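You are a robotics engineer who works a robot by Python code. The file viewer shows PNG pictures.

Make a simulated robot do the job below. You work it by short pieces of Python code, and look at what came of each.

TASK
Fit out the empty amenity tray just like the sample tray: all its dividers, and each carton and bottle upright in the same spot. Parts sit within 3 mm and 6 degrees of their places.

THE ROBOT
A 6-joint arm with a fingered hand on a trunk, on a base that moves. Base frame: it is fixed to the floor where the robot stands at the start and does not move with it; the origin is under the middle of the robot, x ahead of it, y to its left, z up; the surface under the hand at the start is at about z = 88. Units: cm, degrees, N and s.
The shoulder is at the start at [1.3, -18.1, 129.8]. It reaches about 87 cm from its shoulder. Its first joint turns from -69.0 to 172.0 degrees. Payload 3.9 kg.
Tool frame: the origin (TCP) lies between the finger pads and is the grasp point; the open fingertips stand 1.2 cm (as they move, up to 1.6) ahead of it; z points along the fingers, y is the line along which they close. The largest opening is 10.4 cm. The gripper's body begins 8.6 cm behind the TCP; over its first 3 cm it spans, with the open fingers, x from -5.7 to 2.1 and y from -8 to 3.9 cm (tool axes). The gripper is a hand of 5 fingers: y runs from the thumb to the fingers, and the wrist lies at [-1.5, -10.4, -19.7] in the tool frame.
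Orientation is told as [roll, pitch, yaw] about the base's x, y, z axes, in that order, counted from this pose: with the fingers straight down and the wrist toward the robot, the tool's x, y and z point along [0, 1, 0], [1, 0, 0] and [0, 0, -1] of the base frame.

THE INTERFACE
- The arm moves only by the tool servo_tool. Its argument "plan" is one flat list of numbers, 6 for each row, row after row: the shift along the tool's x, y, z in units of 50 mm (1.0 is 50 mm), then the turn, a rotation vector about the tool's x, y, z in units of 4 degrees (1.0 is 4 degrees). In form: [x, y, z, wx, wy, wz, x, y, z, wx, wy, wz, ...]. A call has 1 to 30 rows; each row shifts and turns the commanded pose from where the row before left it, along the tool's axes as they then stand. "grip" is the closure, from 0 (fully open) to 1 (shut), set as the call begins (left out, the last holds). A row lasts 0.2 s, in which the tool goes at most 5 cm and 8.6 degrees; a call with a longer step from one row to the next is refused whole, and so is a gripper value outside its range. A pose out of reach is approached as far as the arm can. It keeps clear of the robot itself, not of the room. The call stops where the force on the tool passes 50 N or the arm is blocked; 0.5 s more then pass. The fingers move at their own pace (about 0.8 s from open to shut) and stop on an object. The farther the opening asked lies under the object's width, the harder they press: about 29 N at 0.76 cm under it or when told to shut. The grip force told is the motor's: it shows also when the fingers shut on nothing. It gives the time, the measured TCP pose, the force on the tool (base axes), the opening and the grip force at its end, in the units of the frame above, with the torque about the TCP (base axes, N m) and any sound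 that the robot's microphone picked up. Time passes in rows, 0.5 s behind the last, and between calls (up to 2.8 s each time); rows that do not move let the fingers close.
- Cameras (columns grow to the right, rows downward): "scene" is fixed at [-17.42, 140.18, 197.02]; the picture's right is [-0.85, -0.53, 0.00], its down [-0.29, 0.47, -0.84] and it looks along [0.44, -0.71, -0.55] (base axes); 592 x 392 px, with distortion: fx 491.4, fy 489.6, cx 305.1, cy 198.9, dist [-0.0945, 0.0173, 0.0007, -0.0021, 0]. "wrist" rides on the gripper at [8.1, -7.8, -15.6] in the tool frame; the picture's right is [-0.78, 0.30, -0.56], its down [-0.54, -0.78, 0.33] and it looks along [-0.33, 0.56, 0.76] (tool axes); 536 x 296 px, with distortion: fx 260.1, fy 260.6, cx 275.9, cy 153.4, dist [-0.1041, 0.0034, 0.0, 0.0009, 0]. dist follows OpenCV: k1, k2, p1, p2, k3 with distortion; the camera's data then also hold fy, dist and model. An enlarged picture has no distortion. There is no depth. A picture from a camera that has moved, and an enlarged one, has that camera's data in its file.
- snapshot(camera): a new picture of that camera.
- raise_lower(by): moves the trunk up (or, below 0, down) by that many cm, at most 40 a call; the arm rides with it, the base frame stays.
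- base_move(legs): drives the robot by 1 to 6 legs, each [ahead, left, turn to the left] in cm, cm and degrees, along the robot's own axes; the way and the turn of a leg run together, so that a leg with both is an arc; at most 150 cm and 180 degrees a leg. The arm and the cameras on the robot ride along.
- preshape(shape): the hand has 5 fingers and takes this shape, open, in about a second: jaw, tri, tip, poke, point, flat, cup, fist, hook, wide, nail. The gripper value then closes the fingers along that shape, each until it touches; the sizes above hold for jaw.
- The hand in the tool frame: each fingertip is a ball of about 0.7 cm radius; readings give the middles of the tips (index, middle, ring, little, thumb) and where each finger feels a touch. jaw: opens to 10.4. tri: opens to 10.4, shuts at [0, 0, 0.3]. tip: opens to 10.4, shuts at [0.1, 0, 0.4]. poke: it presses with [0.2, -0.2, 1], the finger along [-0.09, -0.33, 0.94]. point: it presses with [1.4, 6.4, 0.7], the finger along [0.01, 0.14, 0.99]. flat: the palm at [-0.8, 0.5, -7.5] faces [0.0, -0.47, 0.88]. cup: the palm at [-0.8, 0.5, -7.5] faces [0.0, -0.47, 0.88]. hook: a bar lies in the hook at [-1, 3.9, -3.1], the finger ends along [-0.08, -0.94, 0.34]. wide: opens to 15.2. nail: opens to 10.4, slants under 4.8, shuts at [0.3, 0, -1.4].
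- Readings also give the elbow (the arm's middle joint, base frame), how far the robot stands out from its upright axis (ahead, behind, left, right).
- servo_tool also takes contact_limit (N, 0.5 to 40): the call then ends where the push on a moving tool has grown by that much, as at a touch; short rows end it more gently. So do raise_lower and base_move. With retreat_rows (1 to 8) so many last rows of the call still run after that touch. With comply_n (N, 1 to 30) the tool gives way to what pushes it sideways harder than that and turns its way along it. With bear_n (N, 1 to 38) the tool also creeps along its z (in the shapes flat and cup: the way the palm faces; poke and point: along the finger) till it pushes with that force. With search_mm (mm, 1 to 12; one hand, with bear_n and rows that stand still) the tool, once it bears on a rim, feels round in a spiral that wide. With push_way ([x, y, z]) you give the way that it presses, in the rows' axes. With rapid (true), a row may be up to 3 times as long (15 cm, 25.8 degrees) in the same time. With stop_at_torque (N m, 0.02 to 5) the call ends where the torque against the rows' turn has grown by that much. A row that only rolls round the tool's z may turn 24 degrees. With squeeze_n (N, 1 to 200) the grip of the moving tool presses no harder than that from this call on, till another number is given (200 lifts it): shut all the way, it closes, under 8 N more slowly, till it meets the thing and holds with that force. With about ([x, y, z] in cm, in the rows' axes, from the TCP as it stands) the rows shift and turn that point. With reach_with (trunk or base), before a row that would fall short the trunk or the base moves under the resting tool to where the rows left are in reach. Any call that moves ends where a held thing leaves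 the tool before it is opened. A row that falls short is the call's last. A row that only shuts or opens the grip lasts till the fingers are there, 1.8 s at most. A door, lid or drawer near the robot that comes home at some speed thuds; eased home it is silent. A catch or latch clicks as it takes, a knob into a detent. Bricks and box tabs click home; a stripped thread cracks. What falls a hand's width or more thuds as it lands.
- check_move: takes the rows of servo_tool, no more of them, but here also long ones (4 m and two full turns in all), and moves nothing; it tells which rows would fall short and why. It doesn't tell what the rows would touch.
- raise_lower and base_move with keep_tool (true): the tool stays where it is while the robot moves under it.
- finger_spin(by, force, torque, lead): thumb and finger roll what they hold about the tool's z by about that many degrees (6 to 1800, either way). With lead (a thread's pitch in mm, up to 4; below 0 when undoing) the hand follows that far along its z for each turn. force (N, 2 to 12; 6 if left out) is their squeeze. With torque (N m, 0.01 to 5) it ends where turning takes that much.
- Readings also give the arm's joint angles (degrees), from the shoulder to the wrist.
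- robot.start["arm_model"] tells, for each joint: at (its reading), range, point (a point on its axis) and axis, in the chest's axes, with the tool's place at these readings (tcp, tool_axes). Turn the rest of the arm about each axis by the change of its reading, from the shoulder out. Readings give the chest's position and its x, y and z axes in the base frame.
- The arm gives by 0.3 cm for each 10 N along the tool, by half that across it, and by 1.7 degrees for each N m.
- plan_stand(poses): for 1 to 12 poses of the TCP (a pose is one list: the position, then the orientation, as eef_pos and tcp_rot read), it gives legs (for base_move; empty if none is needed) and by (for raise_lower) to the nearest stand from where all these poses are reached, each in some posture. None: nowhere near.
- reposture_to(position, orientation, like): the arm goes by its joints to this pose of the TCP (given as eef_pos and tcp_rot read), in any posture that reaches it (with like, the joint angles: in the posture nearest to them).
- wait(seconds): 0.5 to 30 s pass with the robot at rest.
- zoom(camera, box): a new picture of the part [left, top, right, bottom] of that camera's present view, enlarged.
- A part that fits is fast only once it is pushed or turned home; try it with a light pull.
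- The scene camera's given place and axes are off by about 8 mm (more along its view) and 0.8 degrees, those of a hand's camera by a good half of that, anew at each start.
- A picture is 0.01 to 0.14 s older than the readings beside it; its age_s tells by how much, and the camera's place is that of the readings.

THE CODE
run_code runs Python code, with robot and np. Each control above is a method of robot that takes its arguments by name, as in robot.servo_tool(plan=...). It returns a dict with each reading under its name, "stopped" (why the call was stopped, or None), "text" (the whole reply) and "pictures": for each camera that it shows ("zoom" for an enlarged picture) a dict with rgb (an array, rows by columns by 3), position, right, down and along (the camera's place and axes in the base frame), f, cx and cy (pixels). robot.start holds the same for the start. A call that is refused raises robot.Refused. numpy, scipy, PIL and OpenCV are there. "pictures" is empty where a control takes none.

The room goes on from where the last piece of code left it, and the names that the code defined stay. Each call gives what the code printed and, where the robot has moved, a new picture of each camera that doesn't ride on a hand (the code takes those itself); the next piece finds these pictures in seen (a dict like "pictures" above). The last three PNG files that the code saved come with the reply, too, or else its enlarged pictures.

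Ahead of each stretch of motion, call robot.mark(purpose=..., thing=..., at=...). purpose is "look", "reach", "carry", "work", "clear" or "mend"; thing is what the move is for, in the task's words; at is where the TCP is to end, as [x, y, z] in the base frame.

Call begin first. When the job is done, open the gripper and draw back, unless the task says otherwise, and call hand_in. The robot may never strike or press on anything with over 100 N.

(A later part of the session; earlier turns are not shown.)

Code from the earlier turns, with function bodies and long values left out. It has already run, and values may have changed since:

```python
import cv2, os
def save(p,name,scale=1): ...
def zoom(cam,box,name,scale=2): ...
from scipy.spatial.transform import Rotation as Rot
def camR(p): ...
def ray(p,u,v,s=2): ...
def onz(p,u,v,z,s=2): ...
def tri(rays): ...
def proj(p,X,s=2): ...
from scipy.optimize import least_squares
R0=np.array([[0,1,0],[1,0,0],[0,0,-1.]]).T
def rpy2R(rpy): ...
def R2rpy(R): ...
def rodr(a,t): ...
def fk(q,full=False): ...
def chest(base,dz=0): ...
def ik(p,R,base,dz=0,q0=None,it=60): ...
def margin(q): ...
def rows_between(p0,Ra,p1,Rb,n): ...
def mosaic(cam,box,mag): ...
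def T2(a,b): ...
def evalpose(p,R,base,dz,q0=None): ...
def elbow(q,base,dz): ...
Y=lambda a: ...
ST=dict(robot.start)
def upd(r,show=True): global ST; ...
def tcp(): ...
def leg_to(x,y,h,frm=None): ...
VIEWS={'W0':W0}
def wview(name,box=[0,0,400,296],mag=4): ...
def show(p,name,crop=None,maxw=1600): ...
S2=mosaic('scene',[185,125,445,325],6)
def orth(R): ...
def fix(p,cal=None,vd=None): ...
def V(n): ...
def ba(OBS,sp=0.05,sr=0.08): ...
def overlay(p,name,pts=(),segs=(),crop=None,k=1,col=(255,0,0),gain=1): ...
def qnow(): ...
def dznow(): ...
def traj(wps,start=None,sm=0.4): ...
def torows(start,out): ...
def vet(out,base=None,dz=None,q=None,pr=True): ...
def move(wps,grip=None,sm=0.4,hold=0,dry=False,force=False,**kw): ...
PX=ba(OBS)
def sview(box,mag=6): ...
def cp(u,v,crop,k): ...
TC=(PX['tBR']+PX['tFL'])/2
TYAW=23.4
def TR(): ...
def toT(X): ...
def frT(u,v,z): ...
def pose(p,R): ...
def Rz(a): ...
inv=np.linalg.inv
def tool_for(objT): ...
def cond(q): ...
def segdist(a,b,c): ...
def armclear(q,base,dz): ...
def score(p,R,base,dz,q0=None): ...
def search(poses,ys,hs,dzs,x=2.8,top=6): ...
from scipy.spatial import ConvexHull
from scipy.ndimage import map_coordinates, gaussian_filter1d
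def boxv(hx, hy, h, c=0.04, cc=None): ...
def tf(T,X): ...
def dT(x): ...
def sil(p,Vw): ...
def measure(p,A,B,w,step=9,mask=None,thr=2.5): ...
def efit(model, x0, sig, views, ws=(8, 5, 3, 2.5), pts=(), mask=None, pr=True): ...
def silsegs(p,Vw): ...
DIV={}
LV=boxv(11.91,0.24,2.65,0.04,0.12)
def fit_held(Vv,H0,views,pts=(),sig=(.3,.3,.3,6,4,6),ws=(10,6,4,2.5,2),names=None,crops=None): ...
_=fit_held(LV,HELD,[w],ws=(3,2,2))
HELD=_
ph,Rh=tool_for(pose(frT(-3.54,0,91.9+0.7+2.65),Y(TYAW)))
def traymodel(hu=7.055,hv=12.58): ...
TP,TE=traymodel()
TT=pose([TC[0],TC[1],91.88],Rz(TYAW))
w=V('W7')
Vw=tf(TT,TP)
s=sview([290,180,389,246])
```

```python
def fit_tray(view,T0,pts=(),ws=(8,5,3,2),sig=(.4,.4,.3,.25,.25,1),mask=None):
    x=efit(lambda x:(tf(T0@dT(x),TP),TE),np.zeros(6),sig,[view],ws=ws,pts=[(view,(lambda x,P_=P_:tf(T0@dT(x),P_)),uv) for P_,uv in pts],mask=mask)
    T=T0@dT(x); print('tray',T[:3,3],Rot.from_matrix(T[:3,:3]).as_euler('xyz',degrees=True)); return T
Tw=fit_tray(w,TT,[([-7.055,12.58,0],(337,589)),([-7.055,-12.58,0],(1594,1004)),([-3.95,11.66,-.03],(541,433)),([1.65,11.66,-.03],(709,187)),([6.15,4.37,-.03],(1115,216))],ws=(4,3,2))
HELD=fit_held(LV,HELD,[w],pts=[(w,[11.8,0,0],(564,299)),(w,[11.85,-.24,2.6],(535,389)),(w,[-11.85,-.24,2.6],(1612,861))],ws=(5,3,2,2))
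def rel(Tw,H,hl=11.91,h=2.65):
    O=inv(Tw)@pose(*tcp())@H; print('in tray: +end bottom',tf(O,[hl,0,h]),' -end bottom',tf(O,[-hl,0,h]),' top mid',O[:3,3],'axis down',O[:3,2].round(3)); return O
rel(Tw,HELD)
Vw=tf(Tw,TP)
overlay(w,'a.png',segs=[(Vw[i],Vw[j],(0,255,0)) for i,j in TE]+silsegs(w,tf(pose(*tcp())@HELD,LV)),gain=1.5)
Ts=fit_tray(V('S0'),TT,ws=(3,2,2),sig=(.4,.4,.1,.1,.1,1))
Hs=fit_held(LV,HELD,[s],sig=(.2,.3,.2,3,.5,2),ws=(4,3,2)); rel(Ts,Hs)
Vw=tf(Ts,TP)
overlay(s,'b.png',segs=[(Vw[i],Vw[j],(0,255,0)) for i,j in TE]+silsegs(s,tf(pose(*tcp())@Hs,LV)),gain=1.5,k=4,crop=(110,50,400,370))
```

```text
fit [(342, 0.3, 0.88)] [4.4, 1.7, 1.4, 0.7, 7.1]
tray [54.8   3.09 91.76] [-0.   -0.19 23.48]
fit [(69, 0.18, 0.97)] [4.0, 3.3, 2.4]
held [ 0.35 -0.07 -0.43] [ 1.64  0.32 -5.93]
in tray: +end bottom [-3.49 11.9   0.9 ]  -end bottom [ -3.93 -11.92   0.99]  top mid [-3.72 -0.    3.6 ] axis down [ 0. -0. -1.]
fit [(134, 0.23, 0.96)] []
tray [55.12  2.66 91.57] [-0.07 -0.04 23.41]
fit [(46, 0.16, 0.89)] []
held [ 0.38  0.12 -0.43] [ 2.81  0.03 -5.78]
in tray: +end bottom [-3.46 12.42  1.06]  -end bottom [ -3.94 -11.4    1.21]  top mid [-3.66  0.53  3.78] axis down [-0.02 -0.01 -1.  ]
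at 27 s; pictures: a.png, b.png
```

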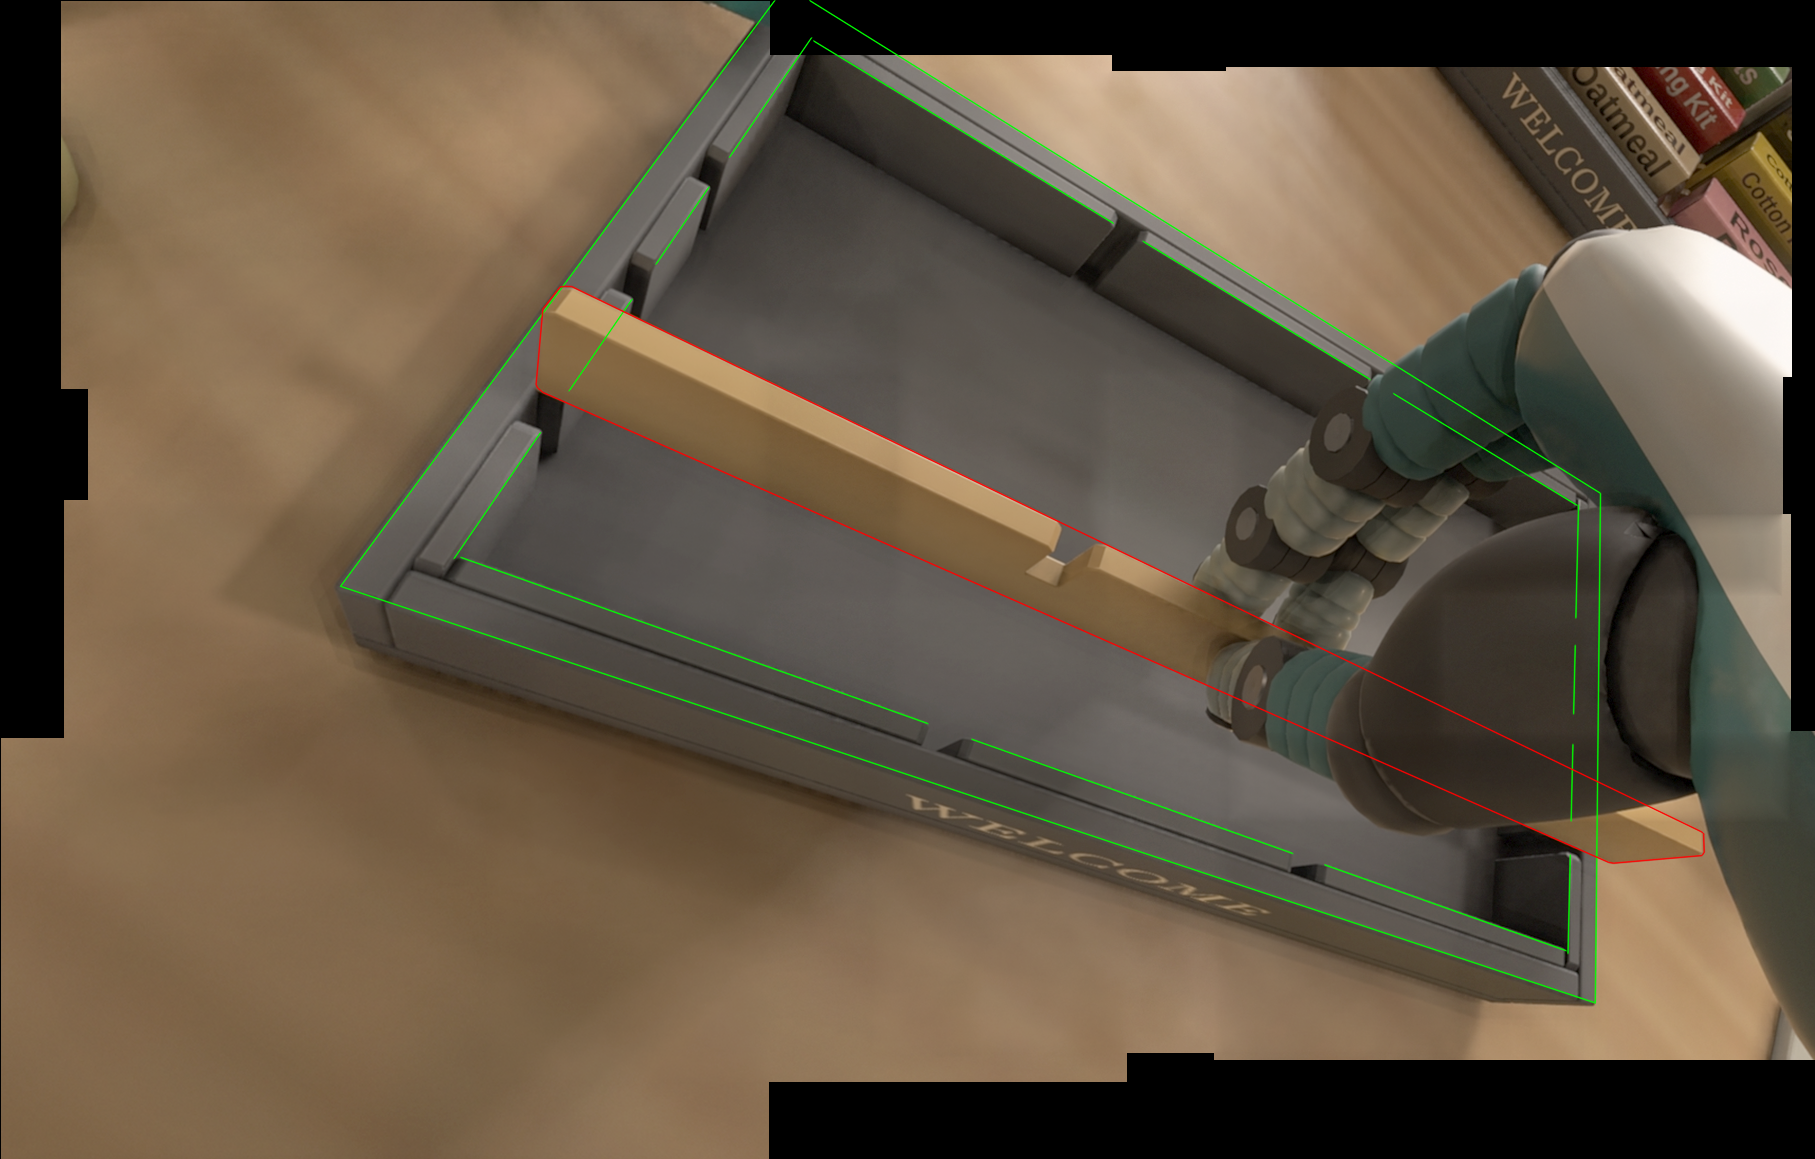

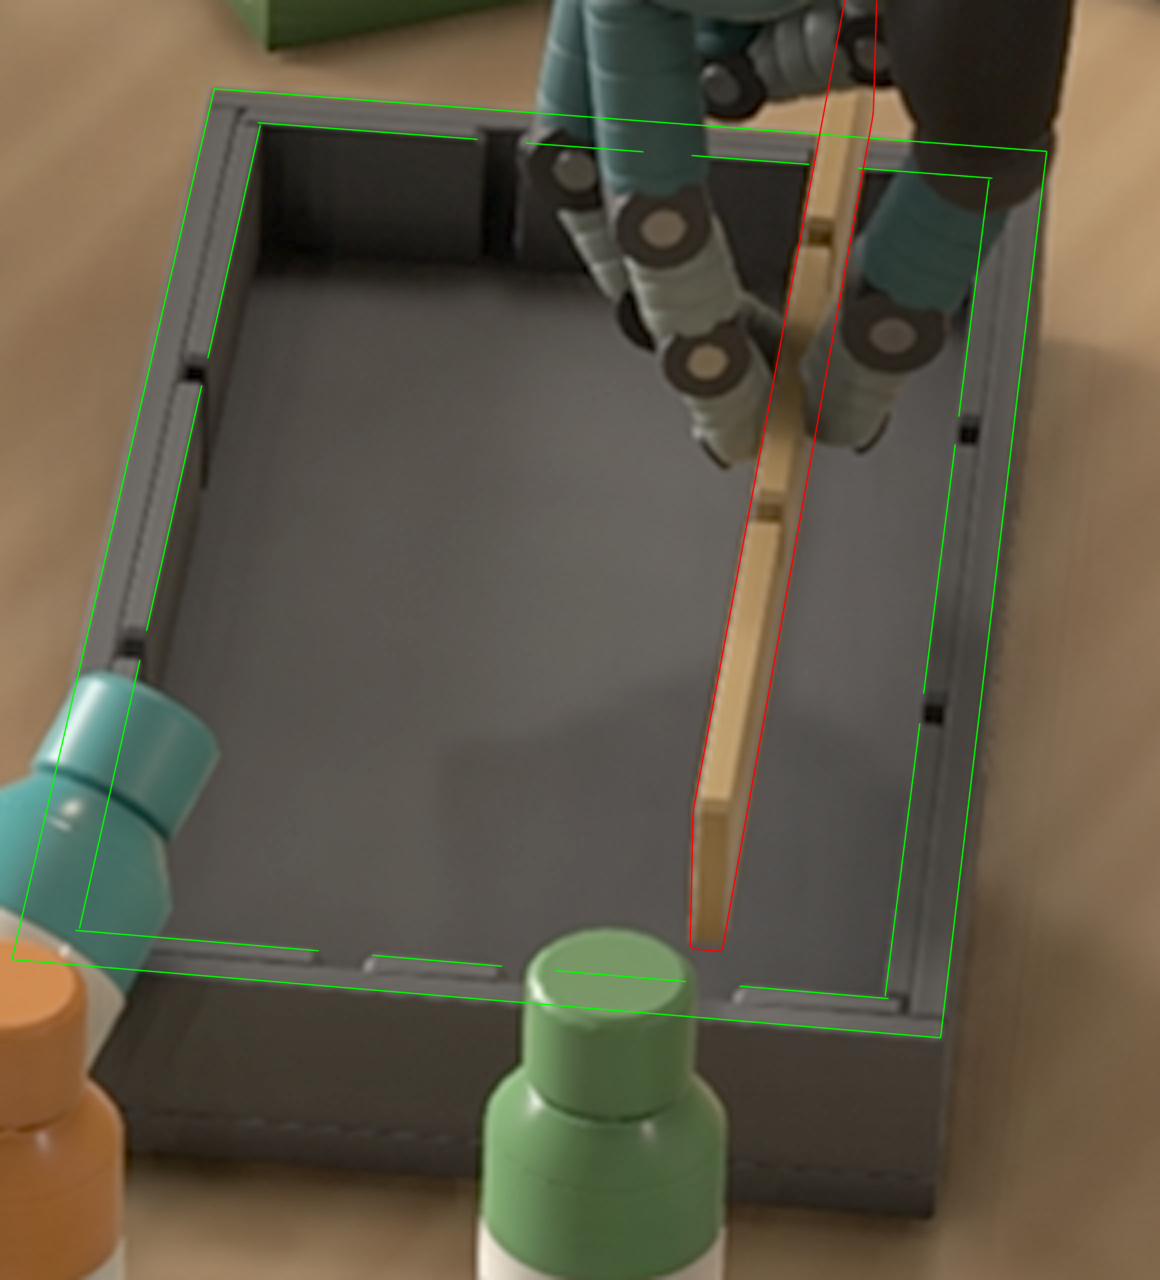

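```python
RD=R0.copy()   # object axes (x along v, y along u, z down) in the tray frame
def in_tray(Tw,u,v,ztop,Ro=RD): return Tw@pose([u,v,ztop],Ro)
def look_div(name,Vv=LV,hl=11.91,box=[20,60,400,296],ws=(10,6,4,2.5,2),img='a.png'):
    global Tw,HELD
    wview(name,box); w=V(name)
    Tw=fit_tray(w,Tw,ws=(8,5,3,2),sig=(.2,.2,.2,.2,.2,.4)); HELD=fit_held(Vv,HELD,[w],ws=ws,sig=(.15,.15,.15,2,2,2)); O=rel(Tw,HELD,hl)
    Vw=tf(Tw,TP); overlay(w,img,segs=[(Vw[i],Vw[j],(0,255,0)) for i,j in TE]+silsegs(w,tf(pose(*tcp())@HELD,Vv)),gain=1.5)
    return O
r=move([tool_for(in_tray(Tw,-3.54,0,2.65+0.3))+(3,6)])
O=look_div('W8')
```

```text
rows 4 min margin 52 at 0, max dq 2, lowest elbow [ 10.67   3.05 115.07] end q [  2.  55.  91.  66. -55. -17.]
stop None t 28.1 p [51.84, 1.51, 94.14] rot [-0.3, -2.0, 17.6] F [0.3, -0.6, -0.2] M [0.01, 0.0, -0.02] gap 0.02 gf 14.9
   q [1.9, 54.9, 0.0, 92.5, 63.8, -55.2, -14.9] base [3.19, 47.88, 3.3] trunk [-43.9, 1.8] {'touch': [[0.97, 0.02, 0.45], [-0.77, 0.19, 0.31], None, None, [0.1, -0.26, 0.4]]}
   err [ 0.11  0.14 -0.13] [-0.03 -0.18  0.05]
fit [(248, 0.27, 0.92)] []
tray [54.7   2.92 91.82] [ 0.03  0.53 23.62]
fit [(63, 0.09, 0.98)] []
held [ 0.39  0.06 -0.58] [ 1.56 -0.2  -5.61]
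in tray: +end bottom [-3.   12.12  0.09]  -end bottom [ -3.18 -11.7    0.36]  top mid [-3.13  0.24  2.87] axis down [ 0.02 -0.01 -1.  ]
at 28 s; pictures: scene, a.png
```

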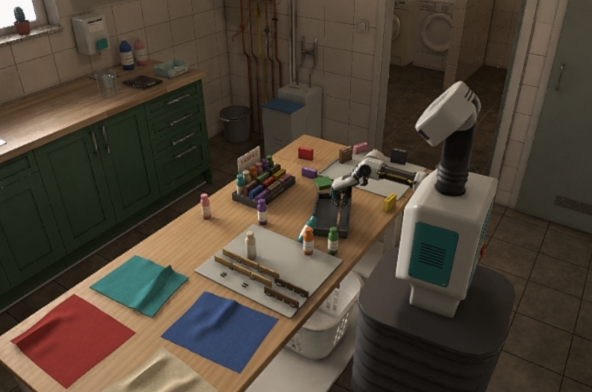

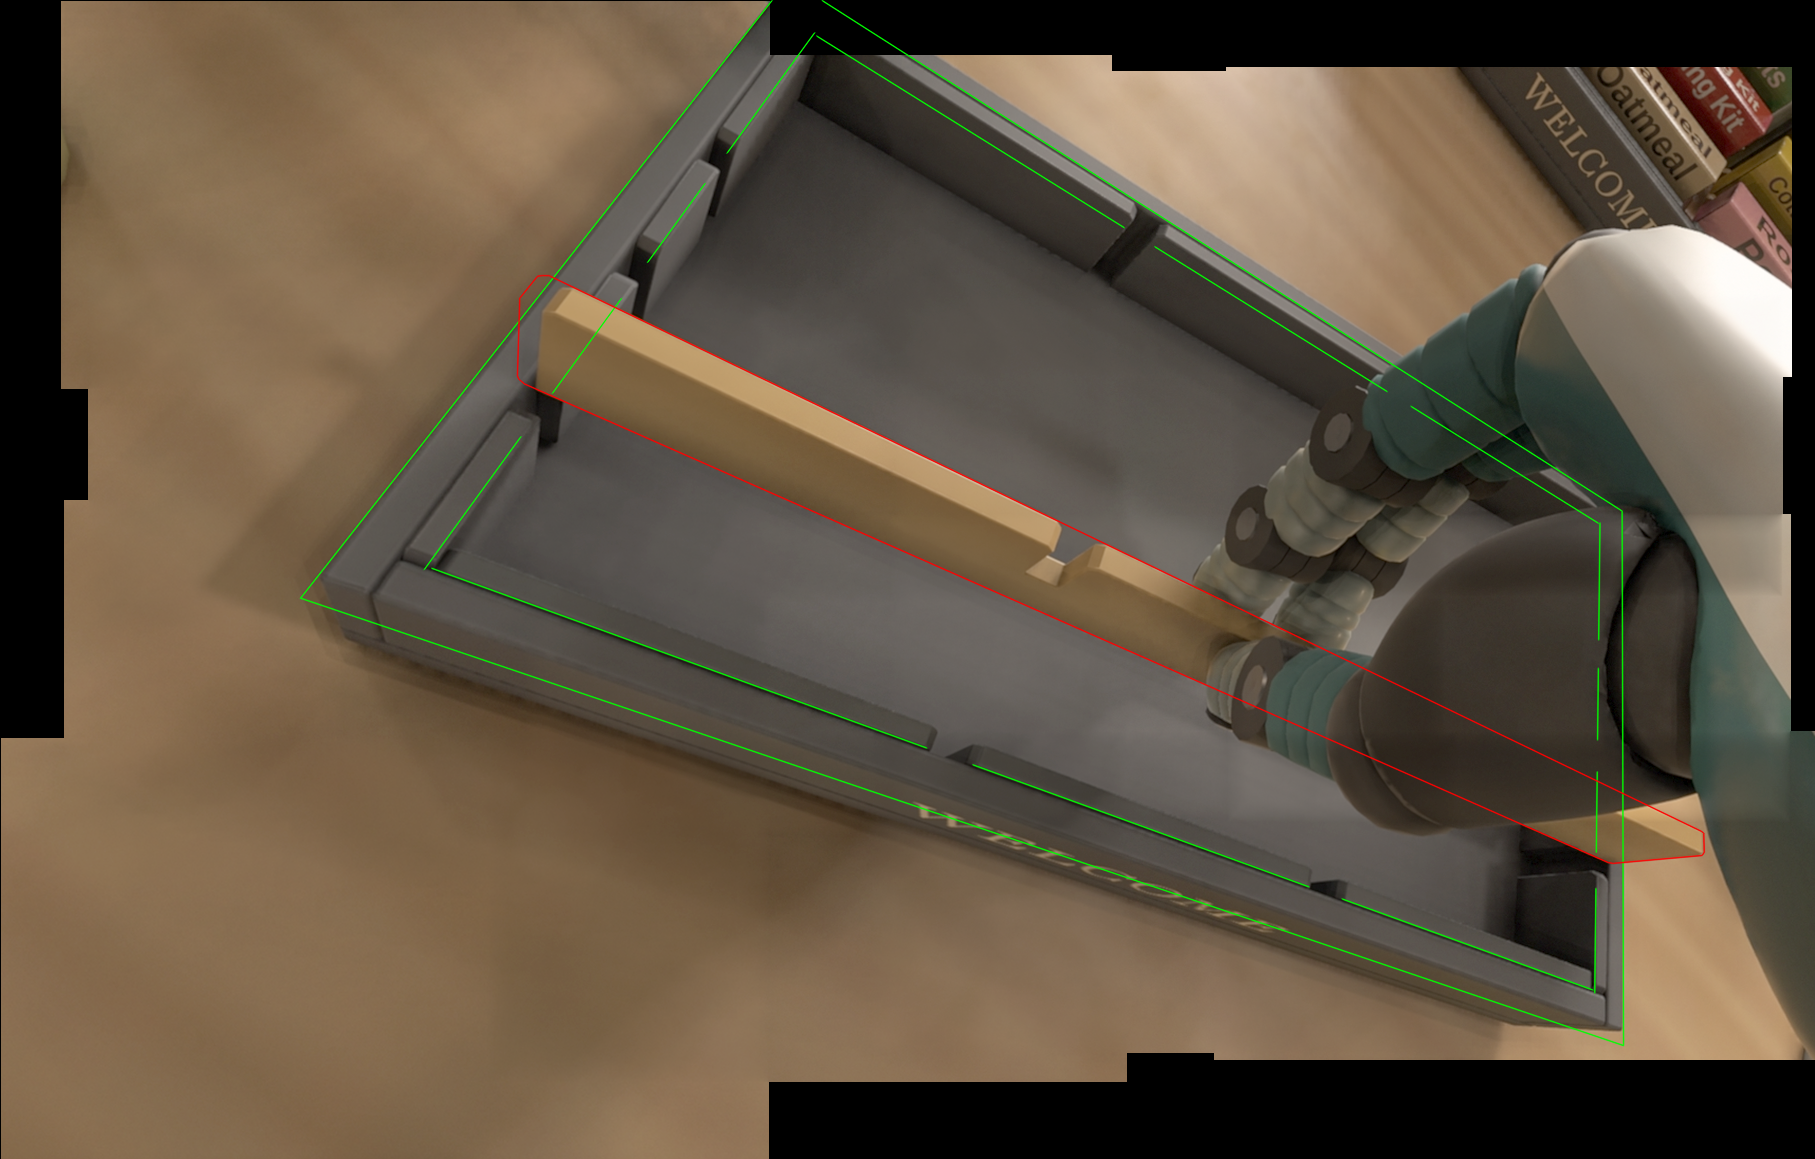

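```python
for n in('W0','W1','W2','W3','W4','W5','W6','W7','W8'):
    v=VIEWS[n]; M=inv(pose(*v['tcp']))@pose(v['position'],orth(camR(v))); print(n,M[:3,3].round(3),Rot.from_matrix(M[:3,:3]).as_rotvec(degrees=True).round(2))
r=robot.snapshot(camera='wrist'); print(r.keys()); print(r['text']); print(r['pictures']['wrist']['position'],VIEWS['W8']['position'])
```

```text
W0 [  8.19  -7.78 -15.44] [-38.73  38.76 143.57]
W1 [  8.09  -7.7  -15.62] [-38.6   38.48 143.63]
W2 [  8.16  -7.7  -15.52] [-38.57  38.5  143.61]
W3 [  8.11  -7.6  -15.5 ] [-38.51  38.62 143.57]
W4 [  8.1   -7.7  -15.52] [-38.64  38.43 143.54]
W5 [  8.26  -7.71 -15.54] [-38.56  38.56 143.56]
W6 [  8.13  -7.81 -15.6 ] [-38.43  38.53 143.78]
W7 [  8.28  -7.79 -15.54] [-38.58  38.57 143.49]
W8 [  8.05  -7.56 -15.59] [-38.61  38.52 143.57]
dict_keys(['stopped', 'text', 'taken', 'pictures'])
taken
[ 41.66   6.81 109.41] [ 41.66   6.81 109.41]
at 28 s; pictures: none, as the robot has not moved
```

```python
Ms=[inv(pose(*VIEWS[n]['tcp']))@pose(VIEWS[n]['position'],orth(camR(VIEWS[n]))) for n in('W0','W1','W2','W3','W4','W5','W6','W7','W8')]
MOUNT=pose(np.mean([M[:3,3] for M in Ms],0),Rot.from_matrix([M[:3,:3] for M in Ms]).mean().as_matrix())
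def tool_of(v): return pose(v['position'],orth(camR(v)))@inv(MOUNT)
def tcp():
    if '_T' in ST: return ST['_T'][:3,3].copy(),ST['_T'][:3,:3].copy()
    return np.array(ST['eef_pos'],float),rpy2R(ST['tcp_rot'])
def wview(name,box=[0,0,400,296],mag=4):
    m=mosaic('wrist',box,mag); m['st']={k:v for k,v in ST.items() if k!='pictures'}; ST['_T']=tool_of(m); m['tcp']=tcp(); VIEWS[name]=m; return m
def gradimg(p,sg=1.3):
    key='_g%g'%sg
    if key not in p:
        im=cv2.GaussianBlur((255*(p['rgb']/255.)**0.6).astype(np.float32),(0,0),sg)
        p[key]=(cv2.Sobel(im,cv2.CV_32F,1,0,ksize=3)/8,cv2.Sobel(im,cv2.CV_32F,0,1,ksize=3)/8)
    return p[key]
def escore(p,Vw,E,sg=1.3,cap=5,n=14):
    gx,gy=gradimg(p,sg); E=np.array(E); uv=proj(p,Vw,1); a,b=uv[E[:,0]],uv[E[:,1]]; d=b-a; L=np.linalg.norm(d,axis=1)+1e-6; nn=np.stack([-d[:,1],d[:,0]],1)/L[:,None]
    q=(a[:,None]+d[:,None]*np.linspace(.05,.95,n)[None,:,None]).astype(np.float32)
    g=cv2.remap(gx,q[...,0],q[...,1],cv2.INTER_LINEAR)*nn[:,0,None,None]+cv2.remap(gy,q[...,0],q[...,1],cv2.INTER_LINEAR)*nn[:,1,None,None]
    return float((np.minimum(np.linalg.norm(g,axis=2),cap).mean(1)*np.sqrt(L)).sum()/np.sqrt(L).sum())
TP0,_=traymodel(); 
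def traymodel2():
    P_,E=traymodel(); P_=list(P_)
    def add(a,b): P_.extend([a,b]);E.append((len(P_)-2,len(P_)-1))
    for sg in(-1,1): add([sg*6.53,-12,0],[sg*6.53,12,0]); add([-7,sg*12.04,0],[7,sg*12.04,0])
    return np.array(P_,float),E
TP2,TE2=traymodel2()
def find_tray(view,T0,rng=0.4):
    g=np.arange(-rng,rng+.01,0.08)
    c=sorted([(escore(view,tf(T0@dT(np.array([a,b,z,0,0,0])),TP2),TE2,1.6,3),a,b,z) for a in g for b in g for z in(-.2,-.1,0,.1,.2)],reverse=True)[:6]
    best=None
    for _,a,b,z in c:
        T1=T0@dT(np.array([a,b,z,0,0,0])); x=efit(lambda x:(tf(T1@dT(x),TP),TE),np.zeros(6),(.15,.15,.15,.2,.2,.3),[view],ws=(4,2.5,2),pr=False); T=T1@dT(x)
        sc=escore(view,tf(T,TP),TE,1.3,4)
        if best is None or sc>best[0]: best=(sc,T)
    T=best[1]; print('tray',round(best[0],2),T[:3,3],Rot.from_matrix(T[:3,:3]).as_euler('xyz',degrees=True)); return T
TT=pose([54.82,3.05,91.8],Rz(23.45))
def analyse_div(name,Vv=LV,hl=11.91,ws=(7,4,2.5,2),img='a.png',pts=()):
    global Tw,HELD
    w=V(name); Tw=find_tray(w,TT); HELD=fit_held(Vv,HELD,[w],ws=ws,sig=(.15,.15,.15,2,2,2),pts=[(w,)+q for q in pts]); O=rel(Tw,HELD,hl)
    Vw=tf(Tw,TP); overlay(w,img,segs=[(Vw[i],Vw[j],(0,255,0)) for i,j in TE]+silsegs(w,tf(pose(*tcp())@HELD,Vv)),gain=1.5)
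    return O
ST['_T']=tool_of(VIEWS['W8'])
HELD=pose([0.25,-0.08,-0.42],Rot.from_rotvec([1.64,0.32,-5.93],degrees=True).as_matrix())
O=analyse_div('W8',pts=[([11.8,0,0],(564,299)),([11.85,-.24,2.6],(535,389)),([-11.85,-.24,2.6],(1612,861))])
```

```text
tray 2.95 [55.07  3.02 91.83] [-0.05 -0.19 23.53]
fit [(69, 0.13, 0.99)] [4.1, 3.4, 2.6]
held [ 0.23  0.   -0.41] [ 1.7   0.28 -5.79]
in tray: +end bottom [-3.39 11.91  0.12]  -end bottom [ -3.44 -11.91   0.17]  top mid [-3.42  0.01  2.79] axis down [ 0. -0. -1.]
at 28 s; pictures: a.png
```

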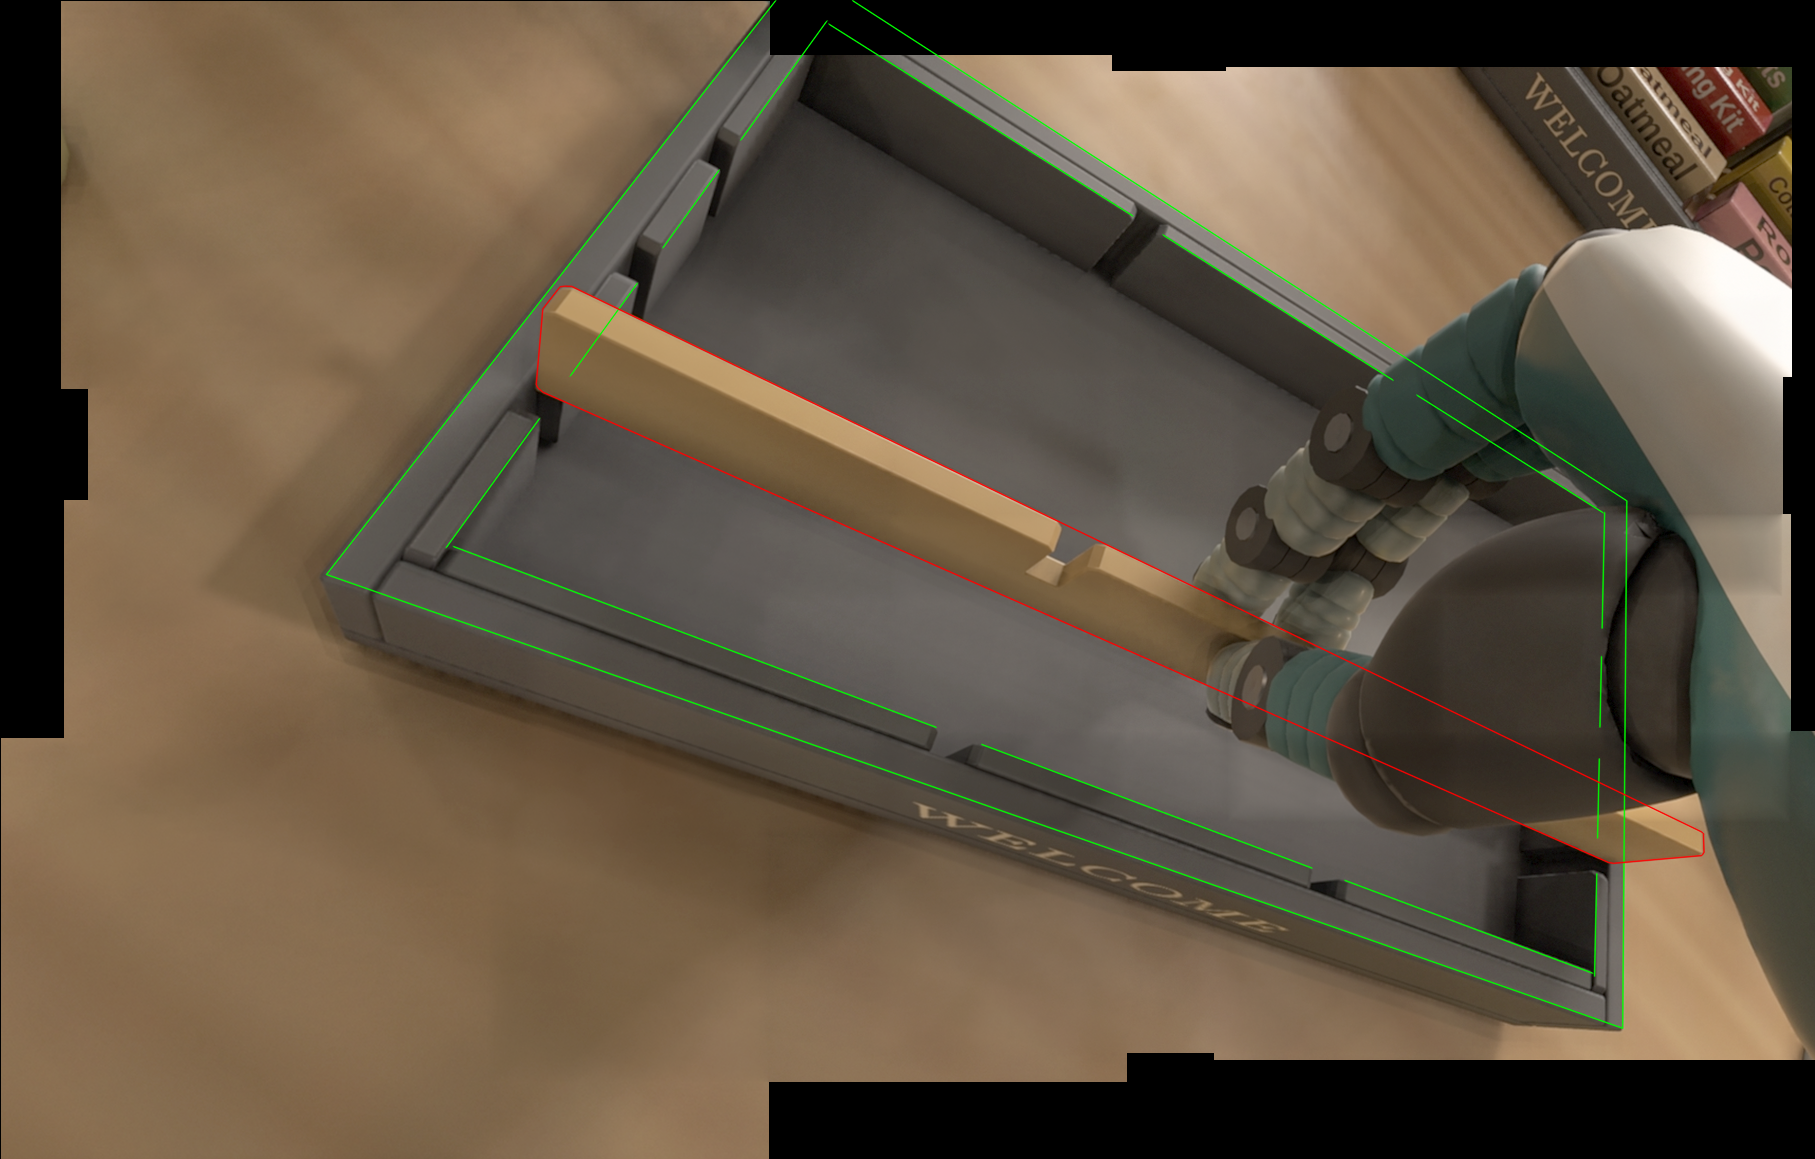

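```python
a=tool_for(in_tray(Tw,-3.53,0,2.65+0.1)); b=tool_for(in_tray(Tw,-3.53,0,-0.45))
r=move([a+(0.5,3),b+(2.2,)],sm=0.2,contact_limit=4)
print(r['text'][:200])
wview('W9',[20,60,400,296]); O=analyse_div('W9')
```

```text
rows 10 min margin 54 at 0, max dq 2, lowest elbow [ 11.37   4.85 112.88] end q [  4.  50.  86.  63. -55. -22.]
stop stopped in row 7: the force on the tool changed by as much as was asked; the commanded pose now lies on the row's line, as far along as the tool got t 30.1 p [51.77, 1.31, 92.84] rot [-0.5, -2.0, 17.8] F [-0.7, 0.4, 0.8] M [-0.02, 0.01, 0.0] gap 0.02 gf 14.8
   q [2.0, 53.2, 0.0, 90.9, 63.0, -54.7, -16.7] base [3.19, 47.88, 3.3] trunk [-43.9, 1.8] {'touch': [[0.98, 0.04, 0.41], [-0.8, 0.21, 0.36], None, None, [0.18, -0.35, 0.43]]}
   err [-0.14 -0.09  1.89] [-0.24 -0.17  0.05]
clock: 30.1
eef_pos: [51.77, 1.31, 92.84]
tcp_rot: [-0.5, -2.0, 17.8]
contact_force: [-0.7, 0.4, 0.8]
moment: [-0.02, 0.01, 0.0]
finger_gap: 0.02
grasp_force: 14.8
shape: tri
fingertips: [[1.02, 0.56,
tray 2.92 [54.93  2.87 91.8 ] [-0.04 -0.04 23.36]
fit [(47, 0.44, 0.74)] []
held [ 0.23  0.06 -0.35] [ 3.81 -0.99 -5.41]
in tray: +end bottom [-3.5  11.82 -1.64]  -end bottom [ -3.62 -11.99  -1.04]  top mid [-3.46 -0.02  1.31] axis down [-0.04 -0.03 -1.  ]
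at 30 s; pictures: scene, a.png
```

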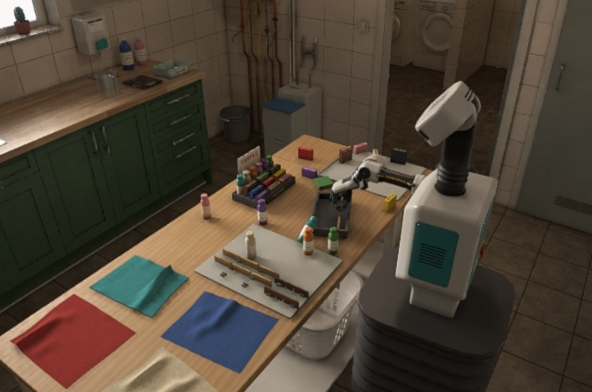

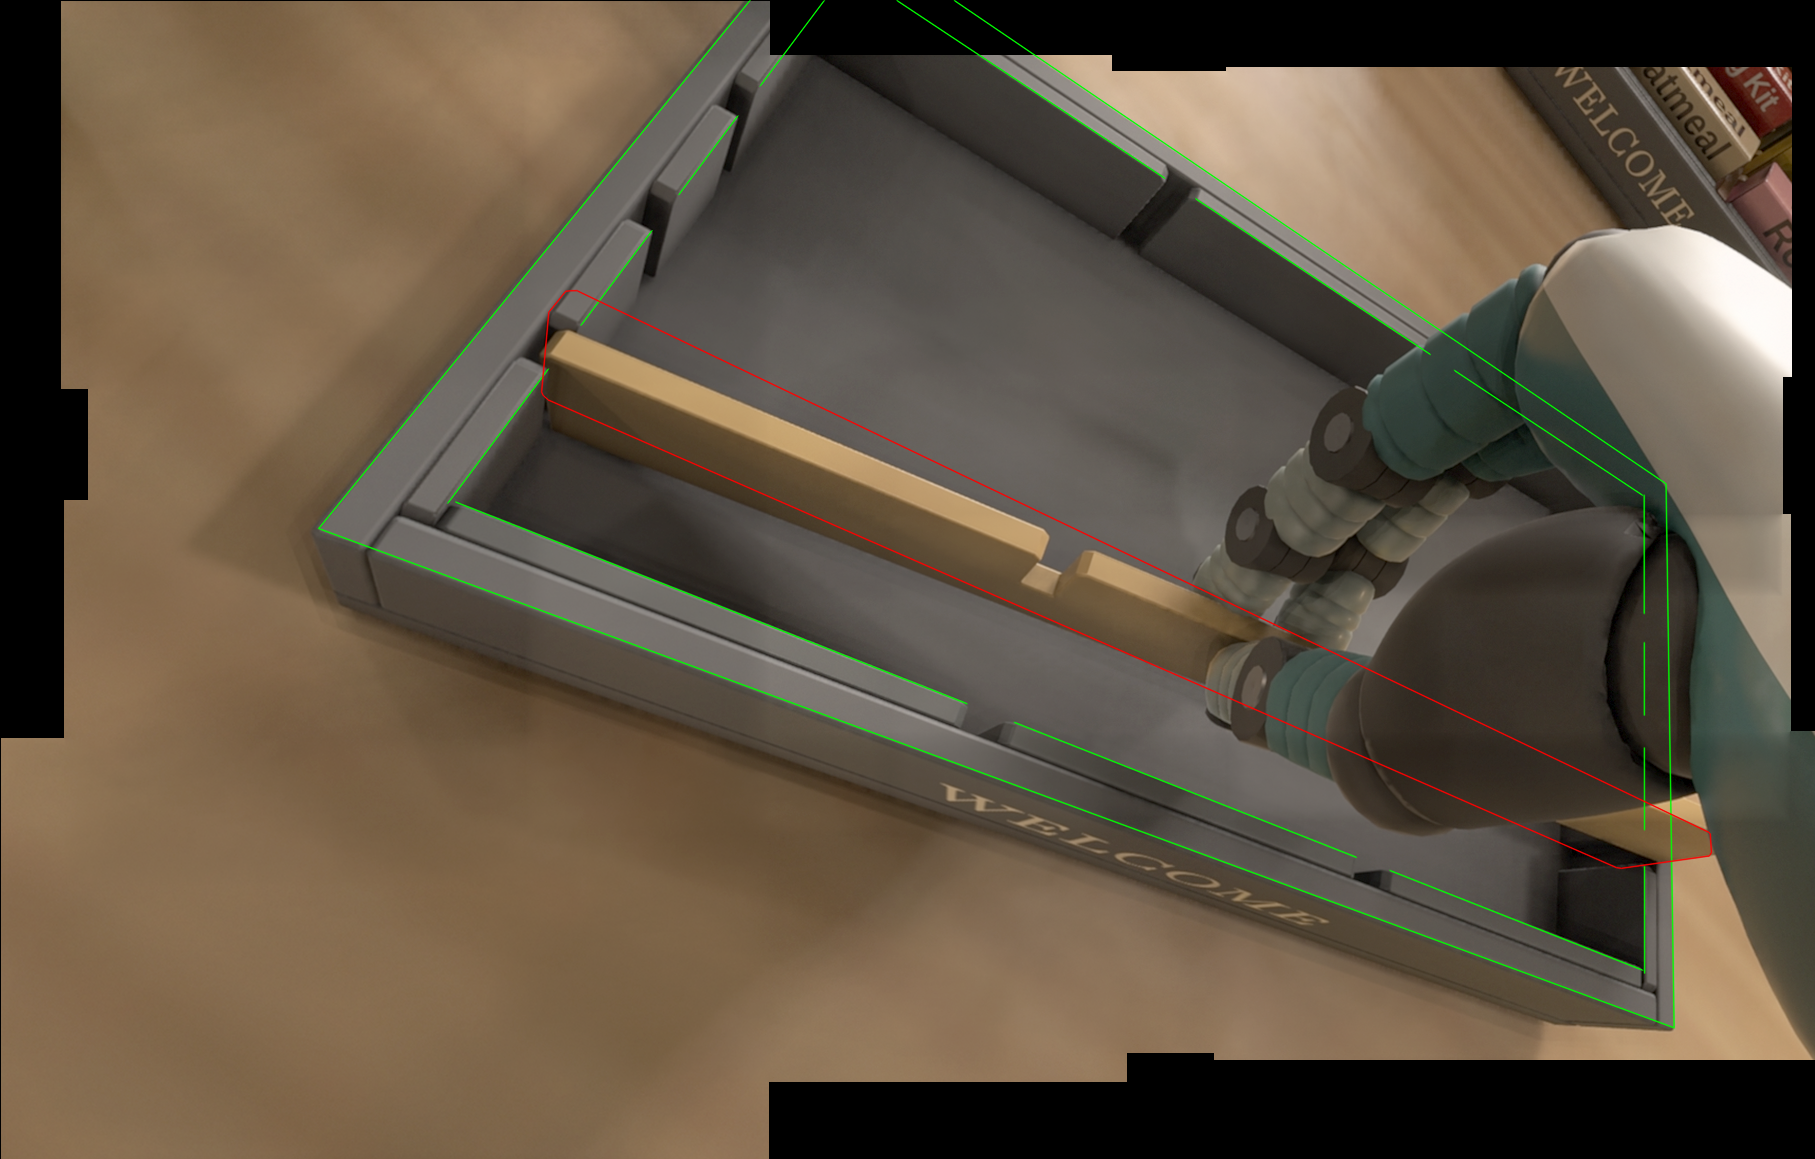

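```python
zw=zoom('wrist',[310,235,400,285],'a.png',2)
s=sview([290,180,389,246]); overlay(s,'b.png',gain=1.6,k=4,crop=(180,30,400,340))
```

```text
at 30 s; pictures: a.png, b.png
```

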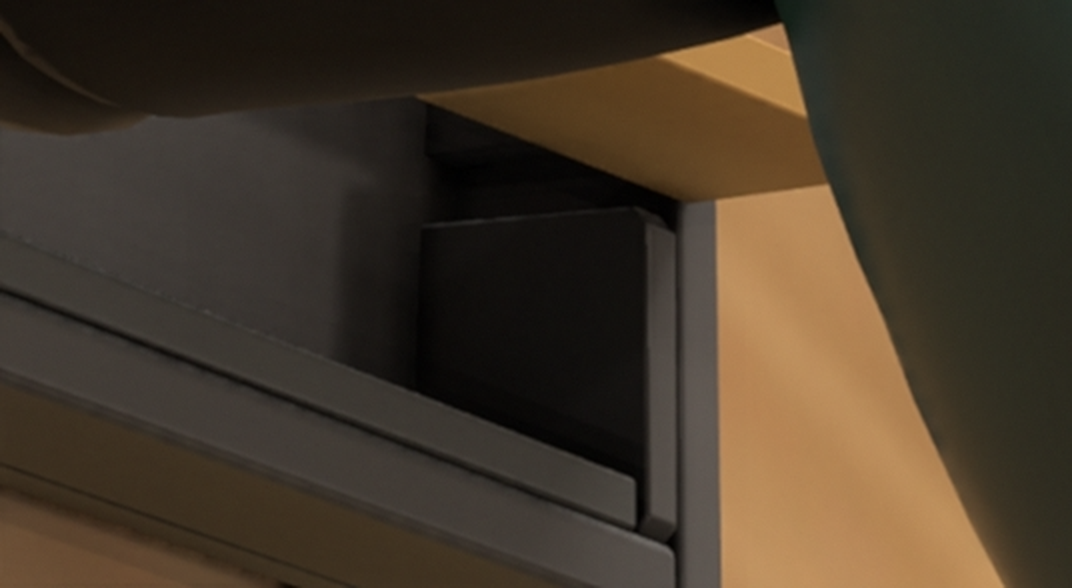

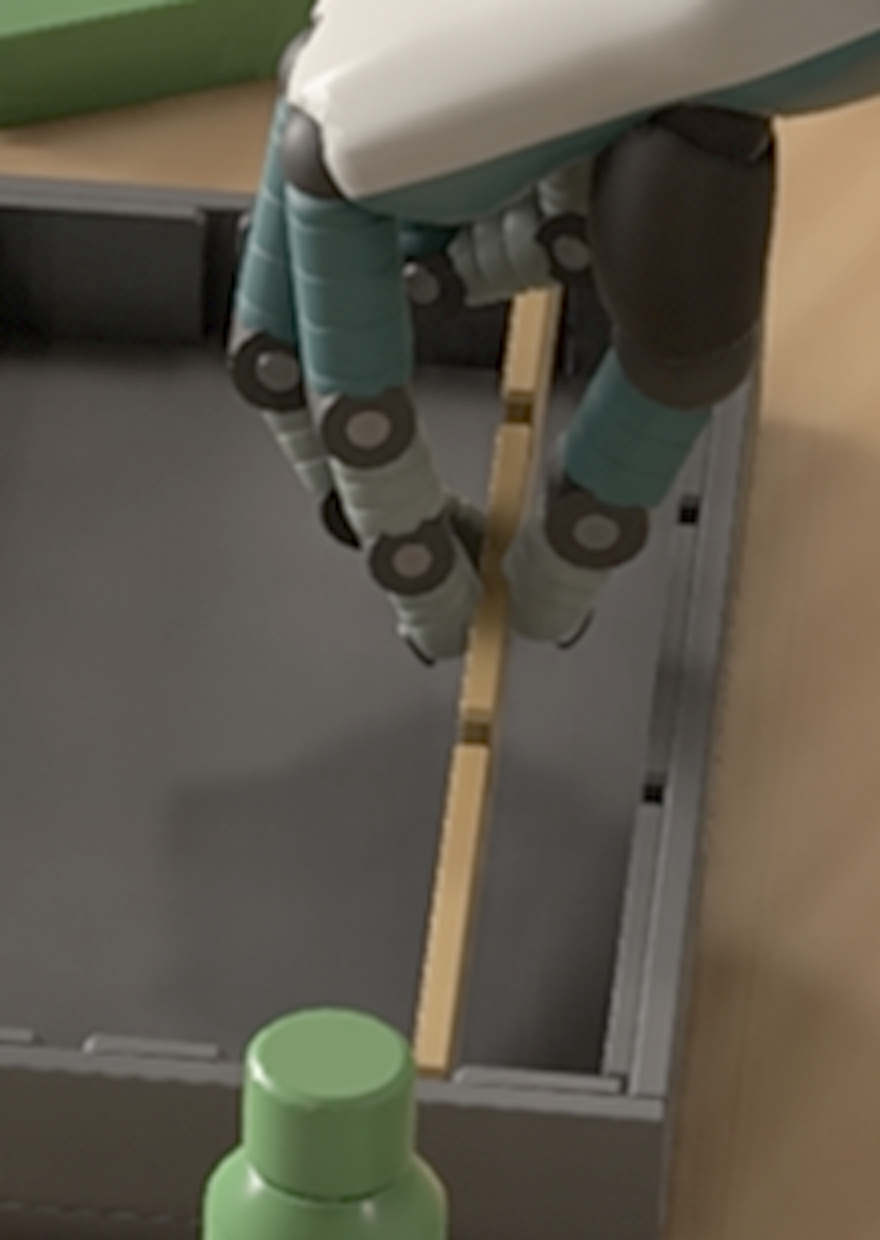

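```python
w=V('W9'); zw['cam']='wrist'; zf=fix(zw)
HELD=fit_held(LV,pose([0.23,0,-0.41],Rot.from_rotvec([2,-7,-5.5],degrees=True).as_matrix()),[w,zf],pts=[(w,[11.8,0,0],(561,343)),(zf,[-11.82,-.24,2.62],(342,100)),(w,[4.37,0,0],(1046,539)),(w,[3.5,0,0],(1091,560))],ws=(4,3,2))
O=rel(Tw,HELD); print('top +end',tf(O,[11.91,0,0.12]))
overlay(w,'a.png',segs=silsegs(w,tf(pose(*tcp())@HELD,LV)),gain=1.5,crop=(400,200,800,550),k=3)
overlay(zf,'b.png',segs=silsegs(zf,tf(pose(*tcp())@HELD,LV))+[(tf(Tw,[-6.5,-12.03,0]),tf(Tw,[6.5,-12.03,0]),(0,255,0))]+[(tf(Tw,[u,-12.03,0]),tf(Tw,[u,-11.63,0]),(0,255,255)) for u in(-3.95,-3.13)],gain=1.8,k=2.5)
print([ (inv(Tw)@np.r_[onz(w,*q,Tw[2,3],1),1])[:3] for q in [(398,516),(525,357),(630,220),(718,105)]])
```

```text
fit [(65, 0.21, 0.88), (15, 0.12, 0.87)] [5.8, 0.9, 5.0, 1.7]
held [ 0.29 -0.01 -0.42] [ 1.55 -5.99 -5.8 ]
in tray: +end bottom [-3.53 11.58 -2.61]  -end bottom [ -3.53 -12.08   0.1 ]  top mid [-3.53  0.05  1.38] axis down [-0.   -0.11 -0.99]
top +end [-3.53 11.87 -0.1 ]
[array([-6.59, 12.  ,  0.01]), array([-3.95, 11.96,  0.01]), array([-1.19, 11.96,  0.01]), array([ 1.61, 11.97,  0.01])]
at 30 s; pictures: a.png, b.png
```

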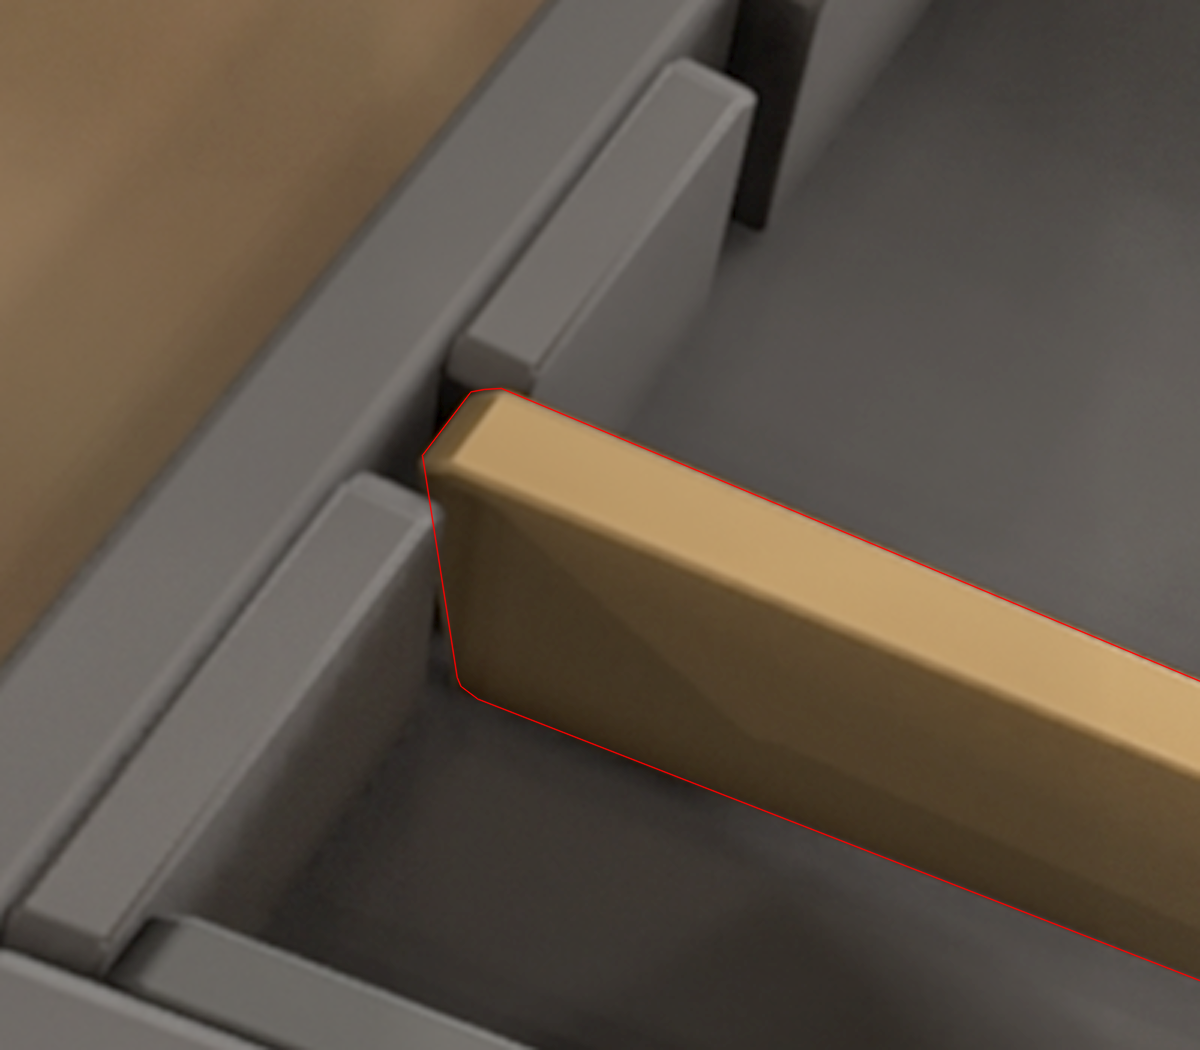

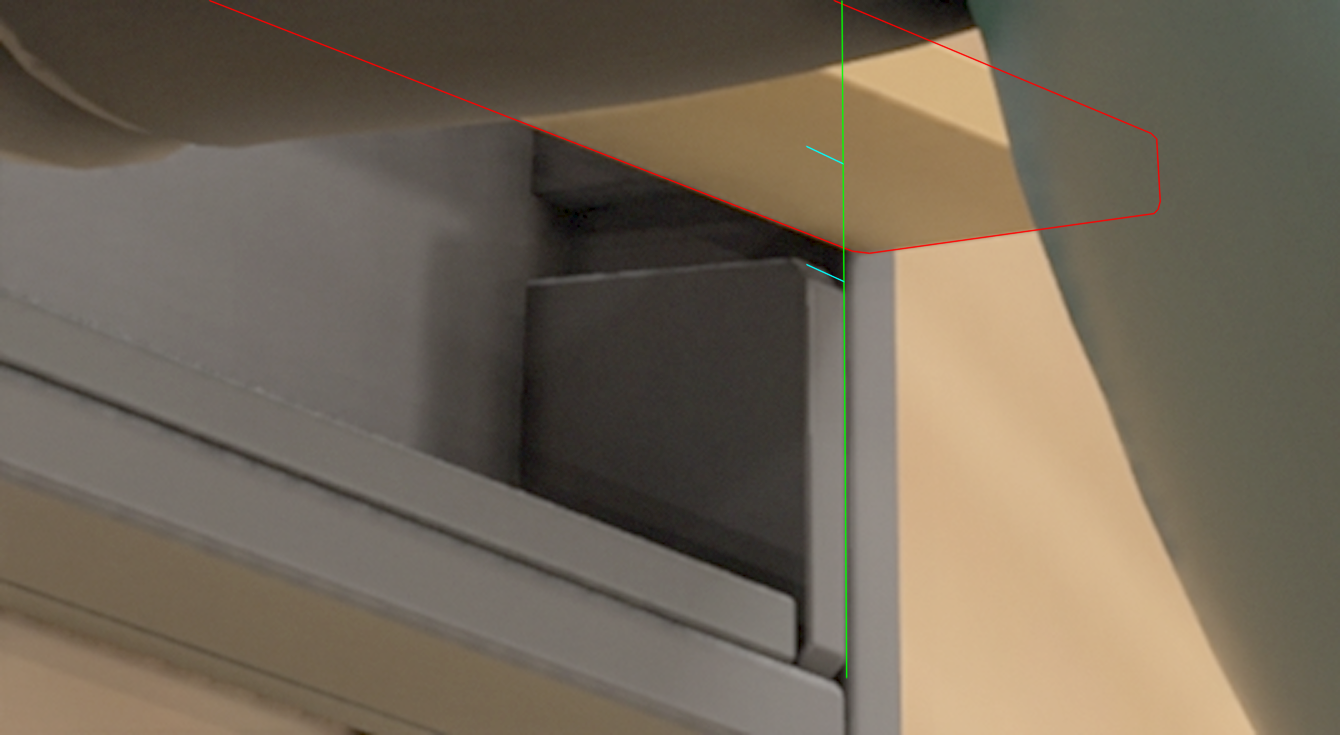

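```python
robot.mark(purpose='mend',thing='long divider',at=[51.8,1.3,91.4])
p,R=tcp(); vv=Tw[:3,1]; up=np.array([0,0,1.])
r=move([(p+0.15*vv+0.03*up,R,0.6),(p+0.14*vv-0.3*up,R,1.2),(p+0.04*vv-1.5*up,R,2)],sm=0.2,contact_limit=6)
wview('W10',[20,60,400,296]); show(VIEWS['W10'],'a.png',maxw=2000)
```

```text
rows 7 min margin 55 at 1, max dq 2, lowest elbow [ 11.11   4.57 113.16] end q [  3.  51.  87.  63. -54. -21.]
stop stopped in row 5: the force on the tool changed by as much as was asked; the commanded pose now lies on the row's line, as far along as the tool got t 31.6 p [51.85, 1.47, 92.61] rot [-0.3, -1.9, 17.7] F [0.4, 0.2, 0.6] M [-0.04, 0.01, 0.04] gap 0.02 gf 14.9
   q [1.9, 53.2, 0.0, 91.0, 63.1, -54.6, -16.7] base [3.19, 47.88, 3.3] trunk [-43.9, 1.8] {'touch': [[0.98, 0.11, 0.33], [-0.9, 0.28, 0.24], None, None, [0.11, -0.29, 0.4]]}
   err [0.08 0.19 1.36] [0.18 0.06 0.03]
at 32 s; pictures: scene, a.png
```

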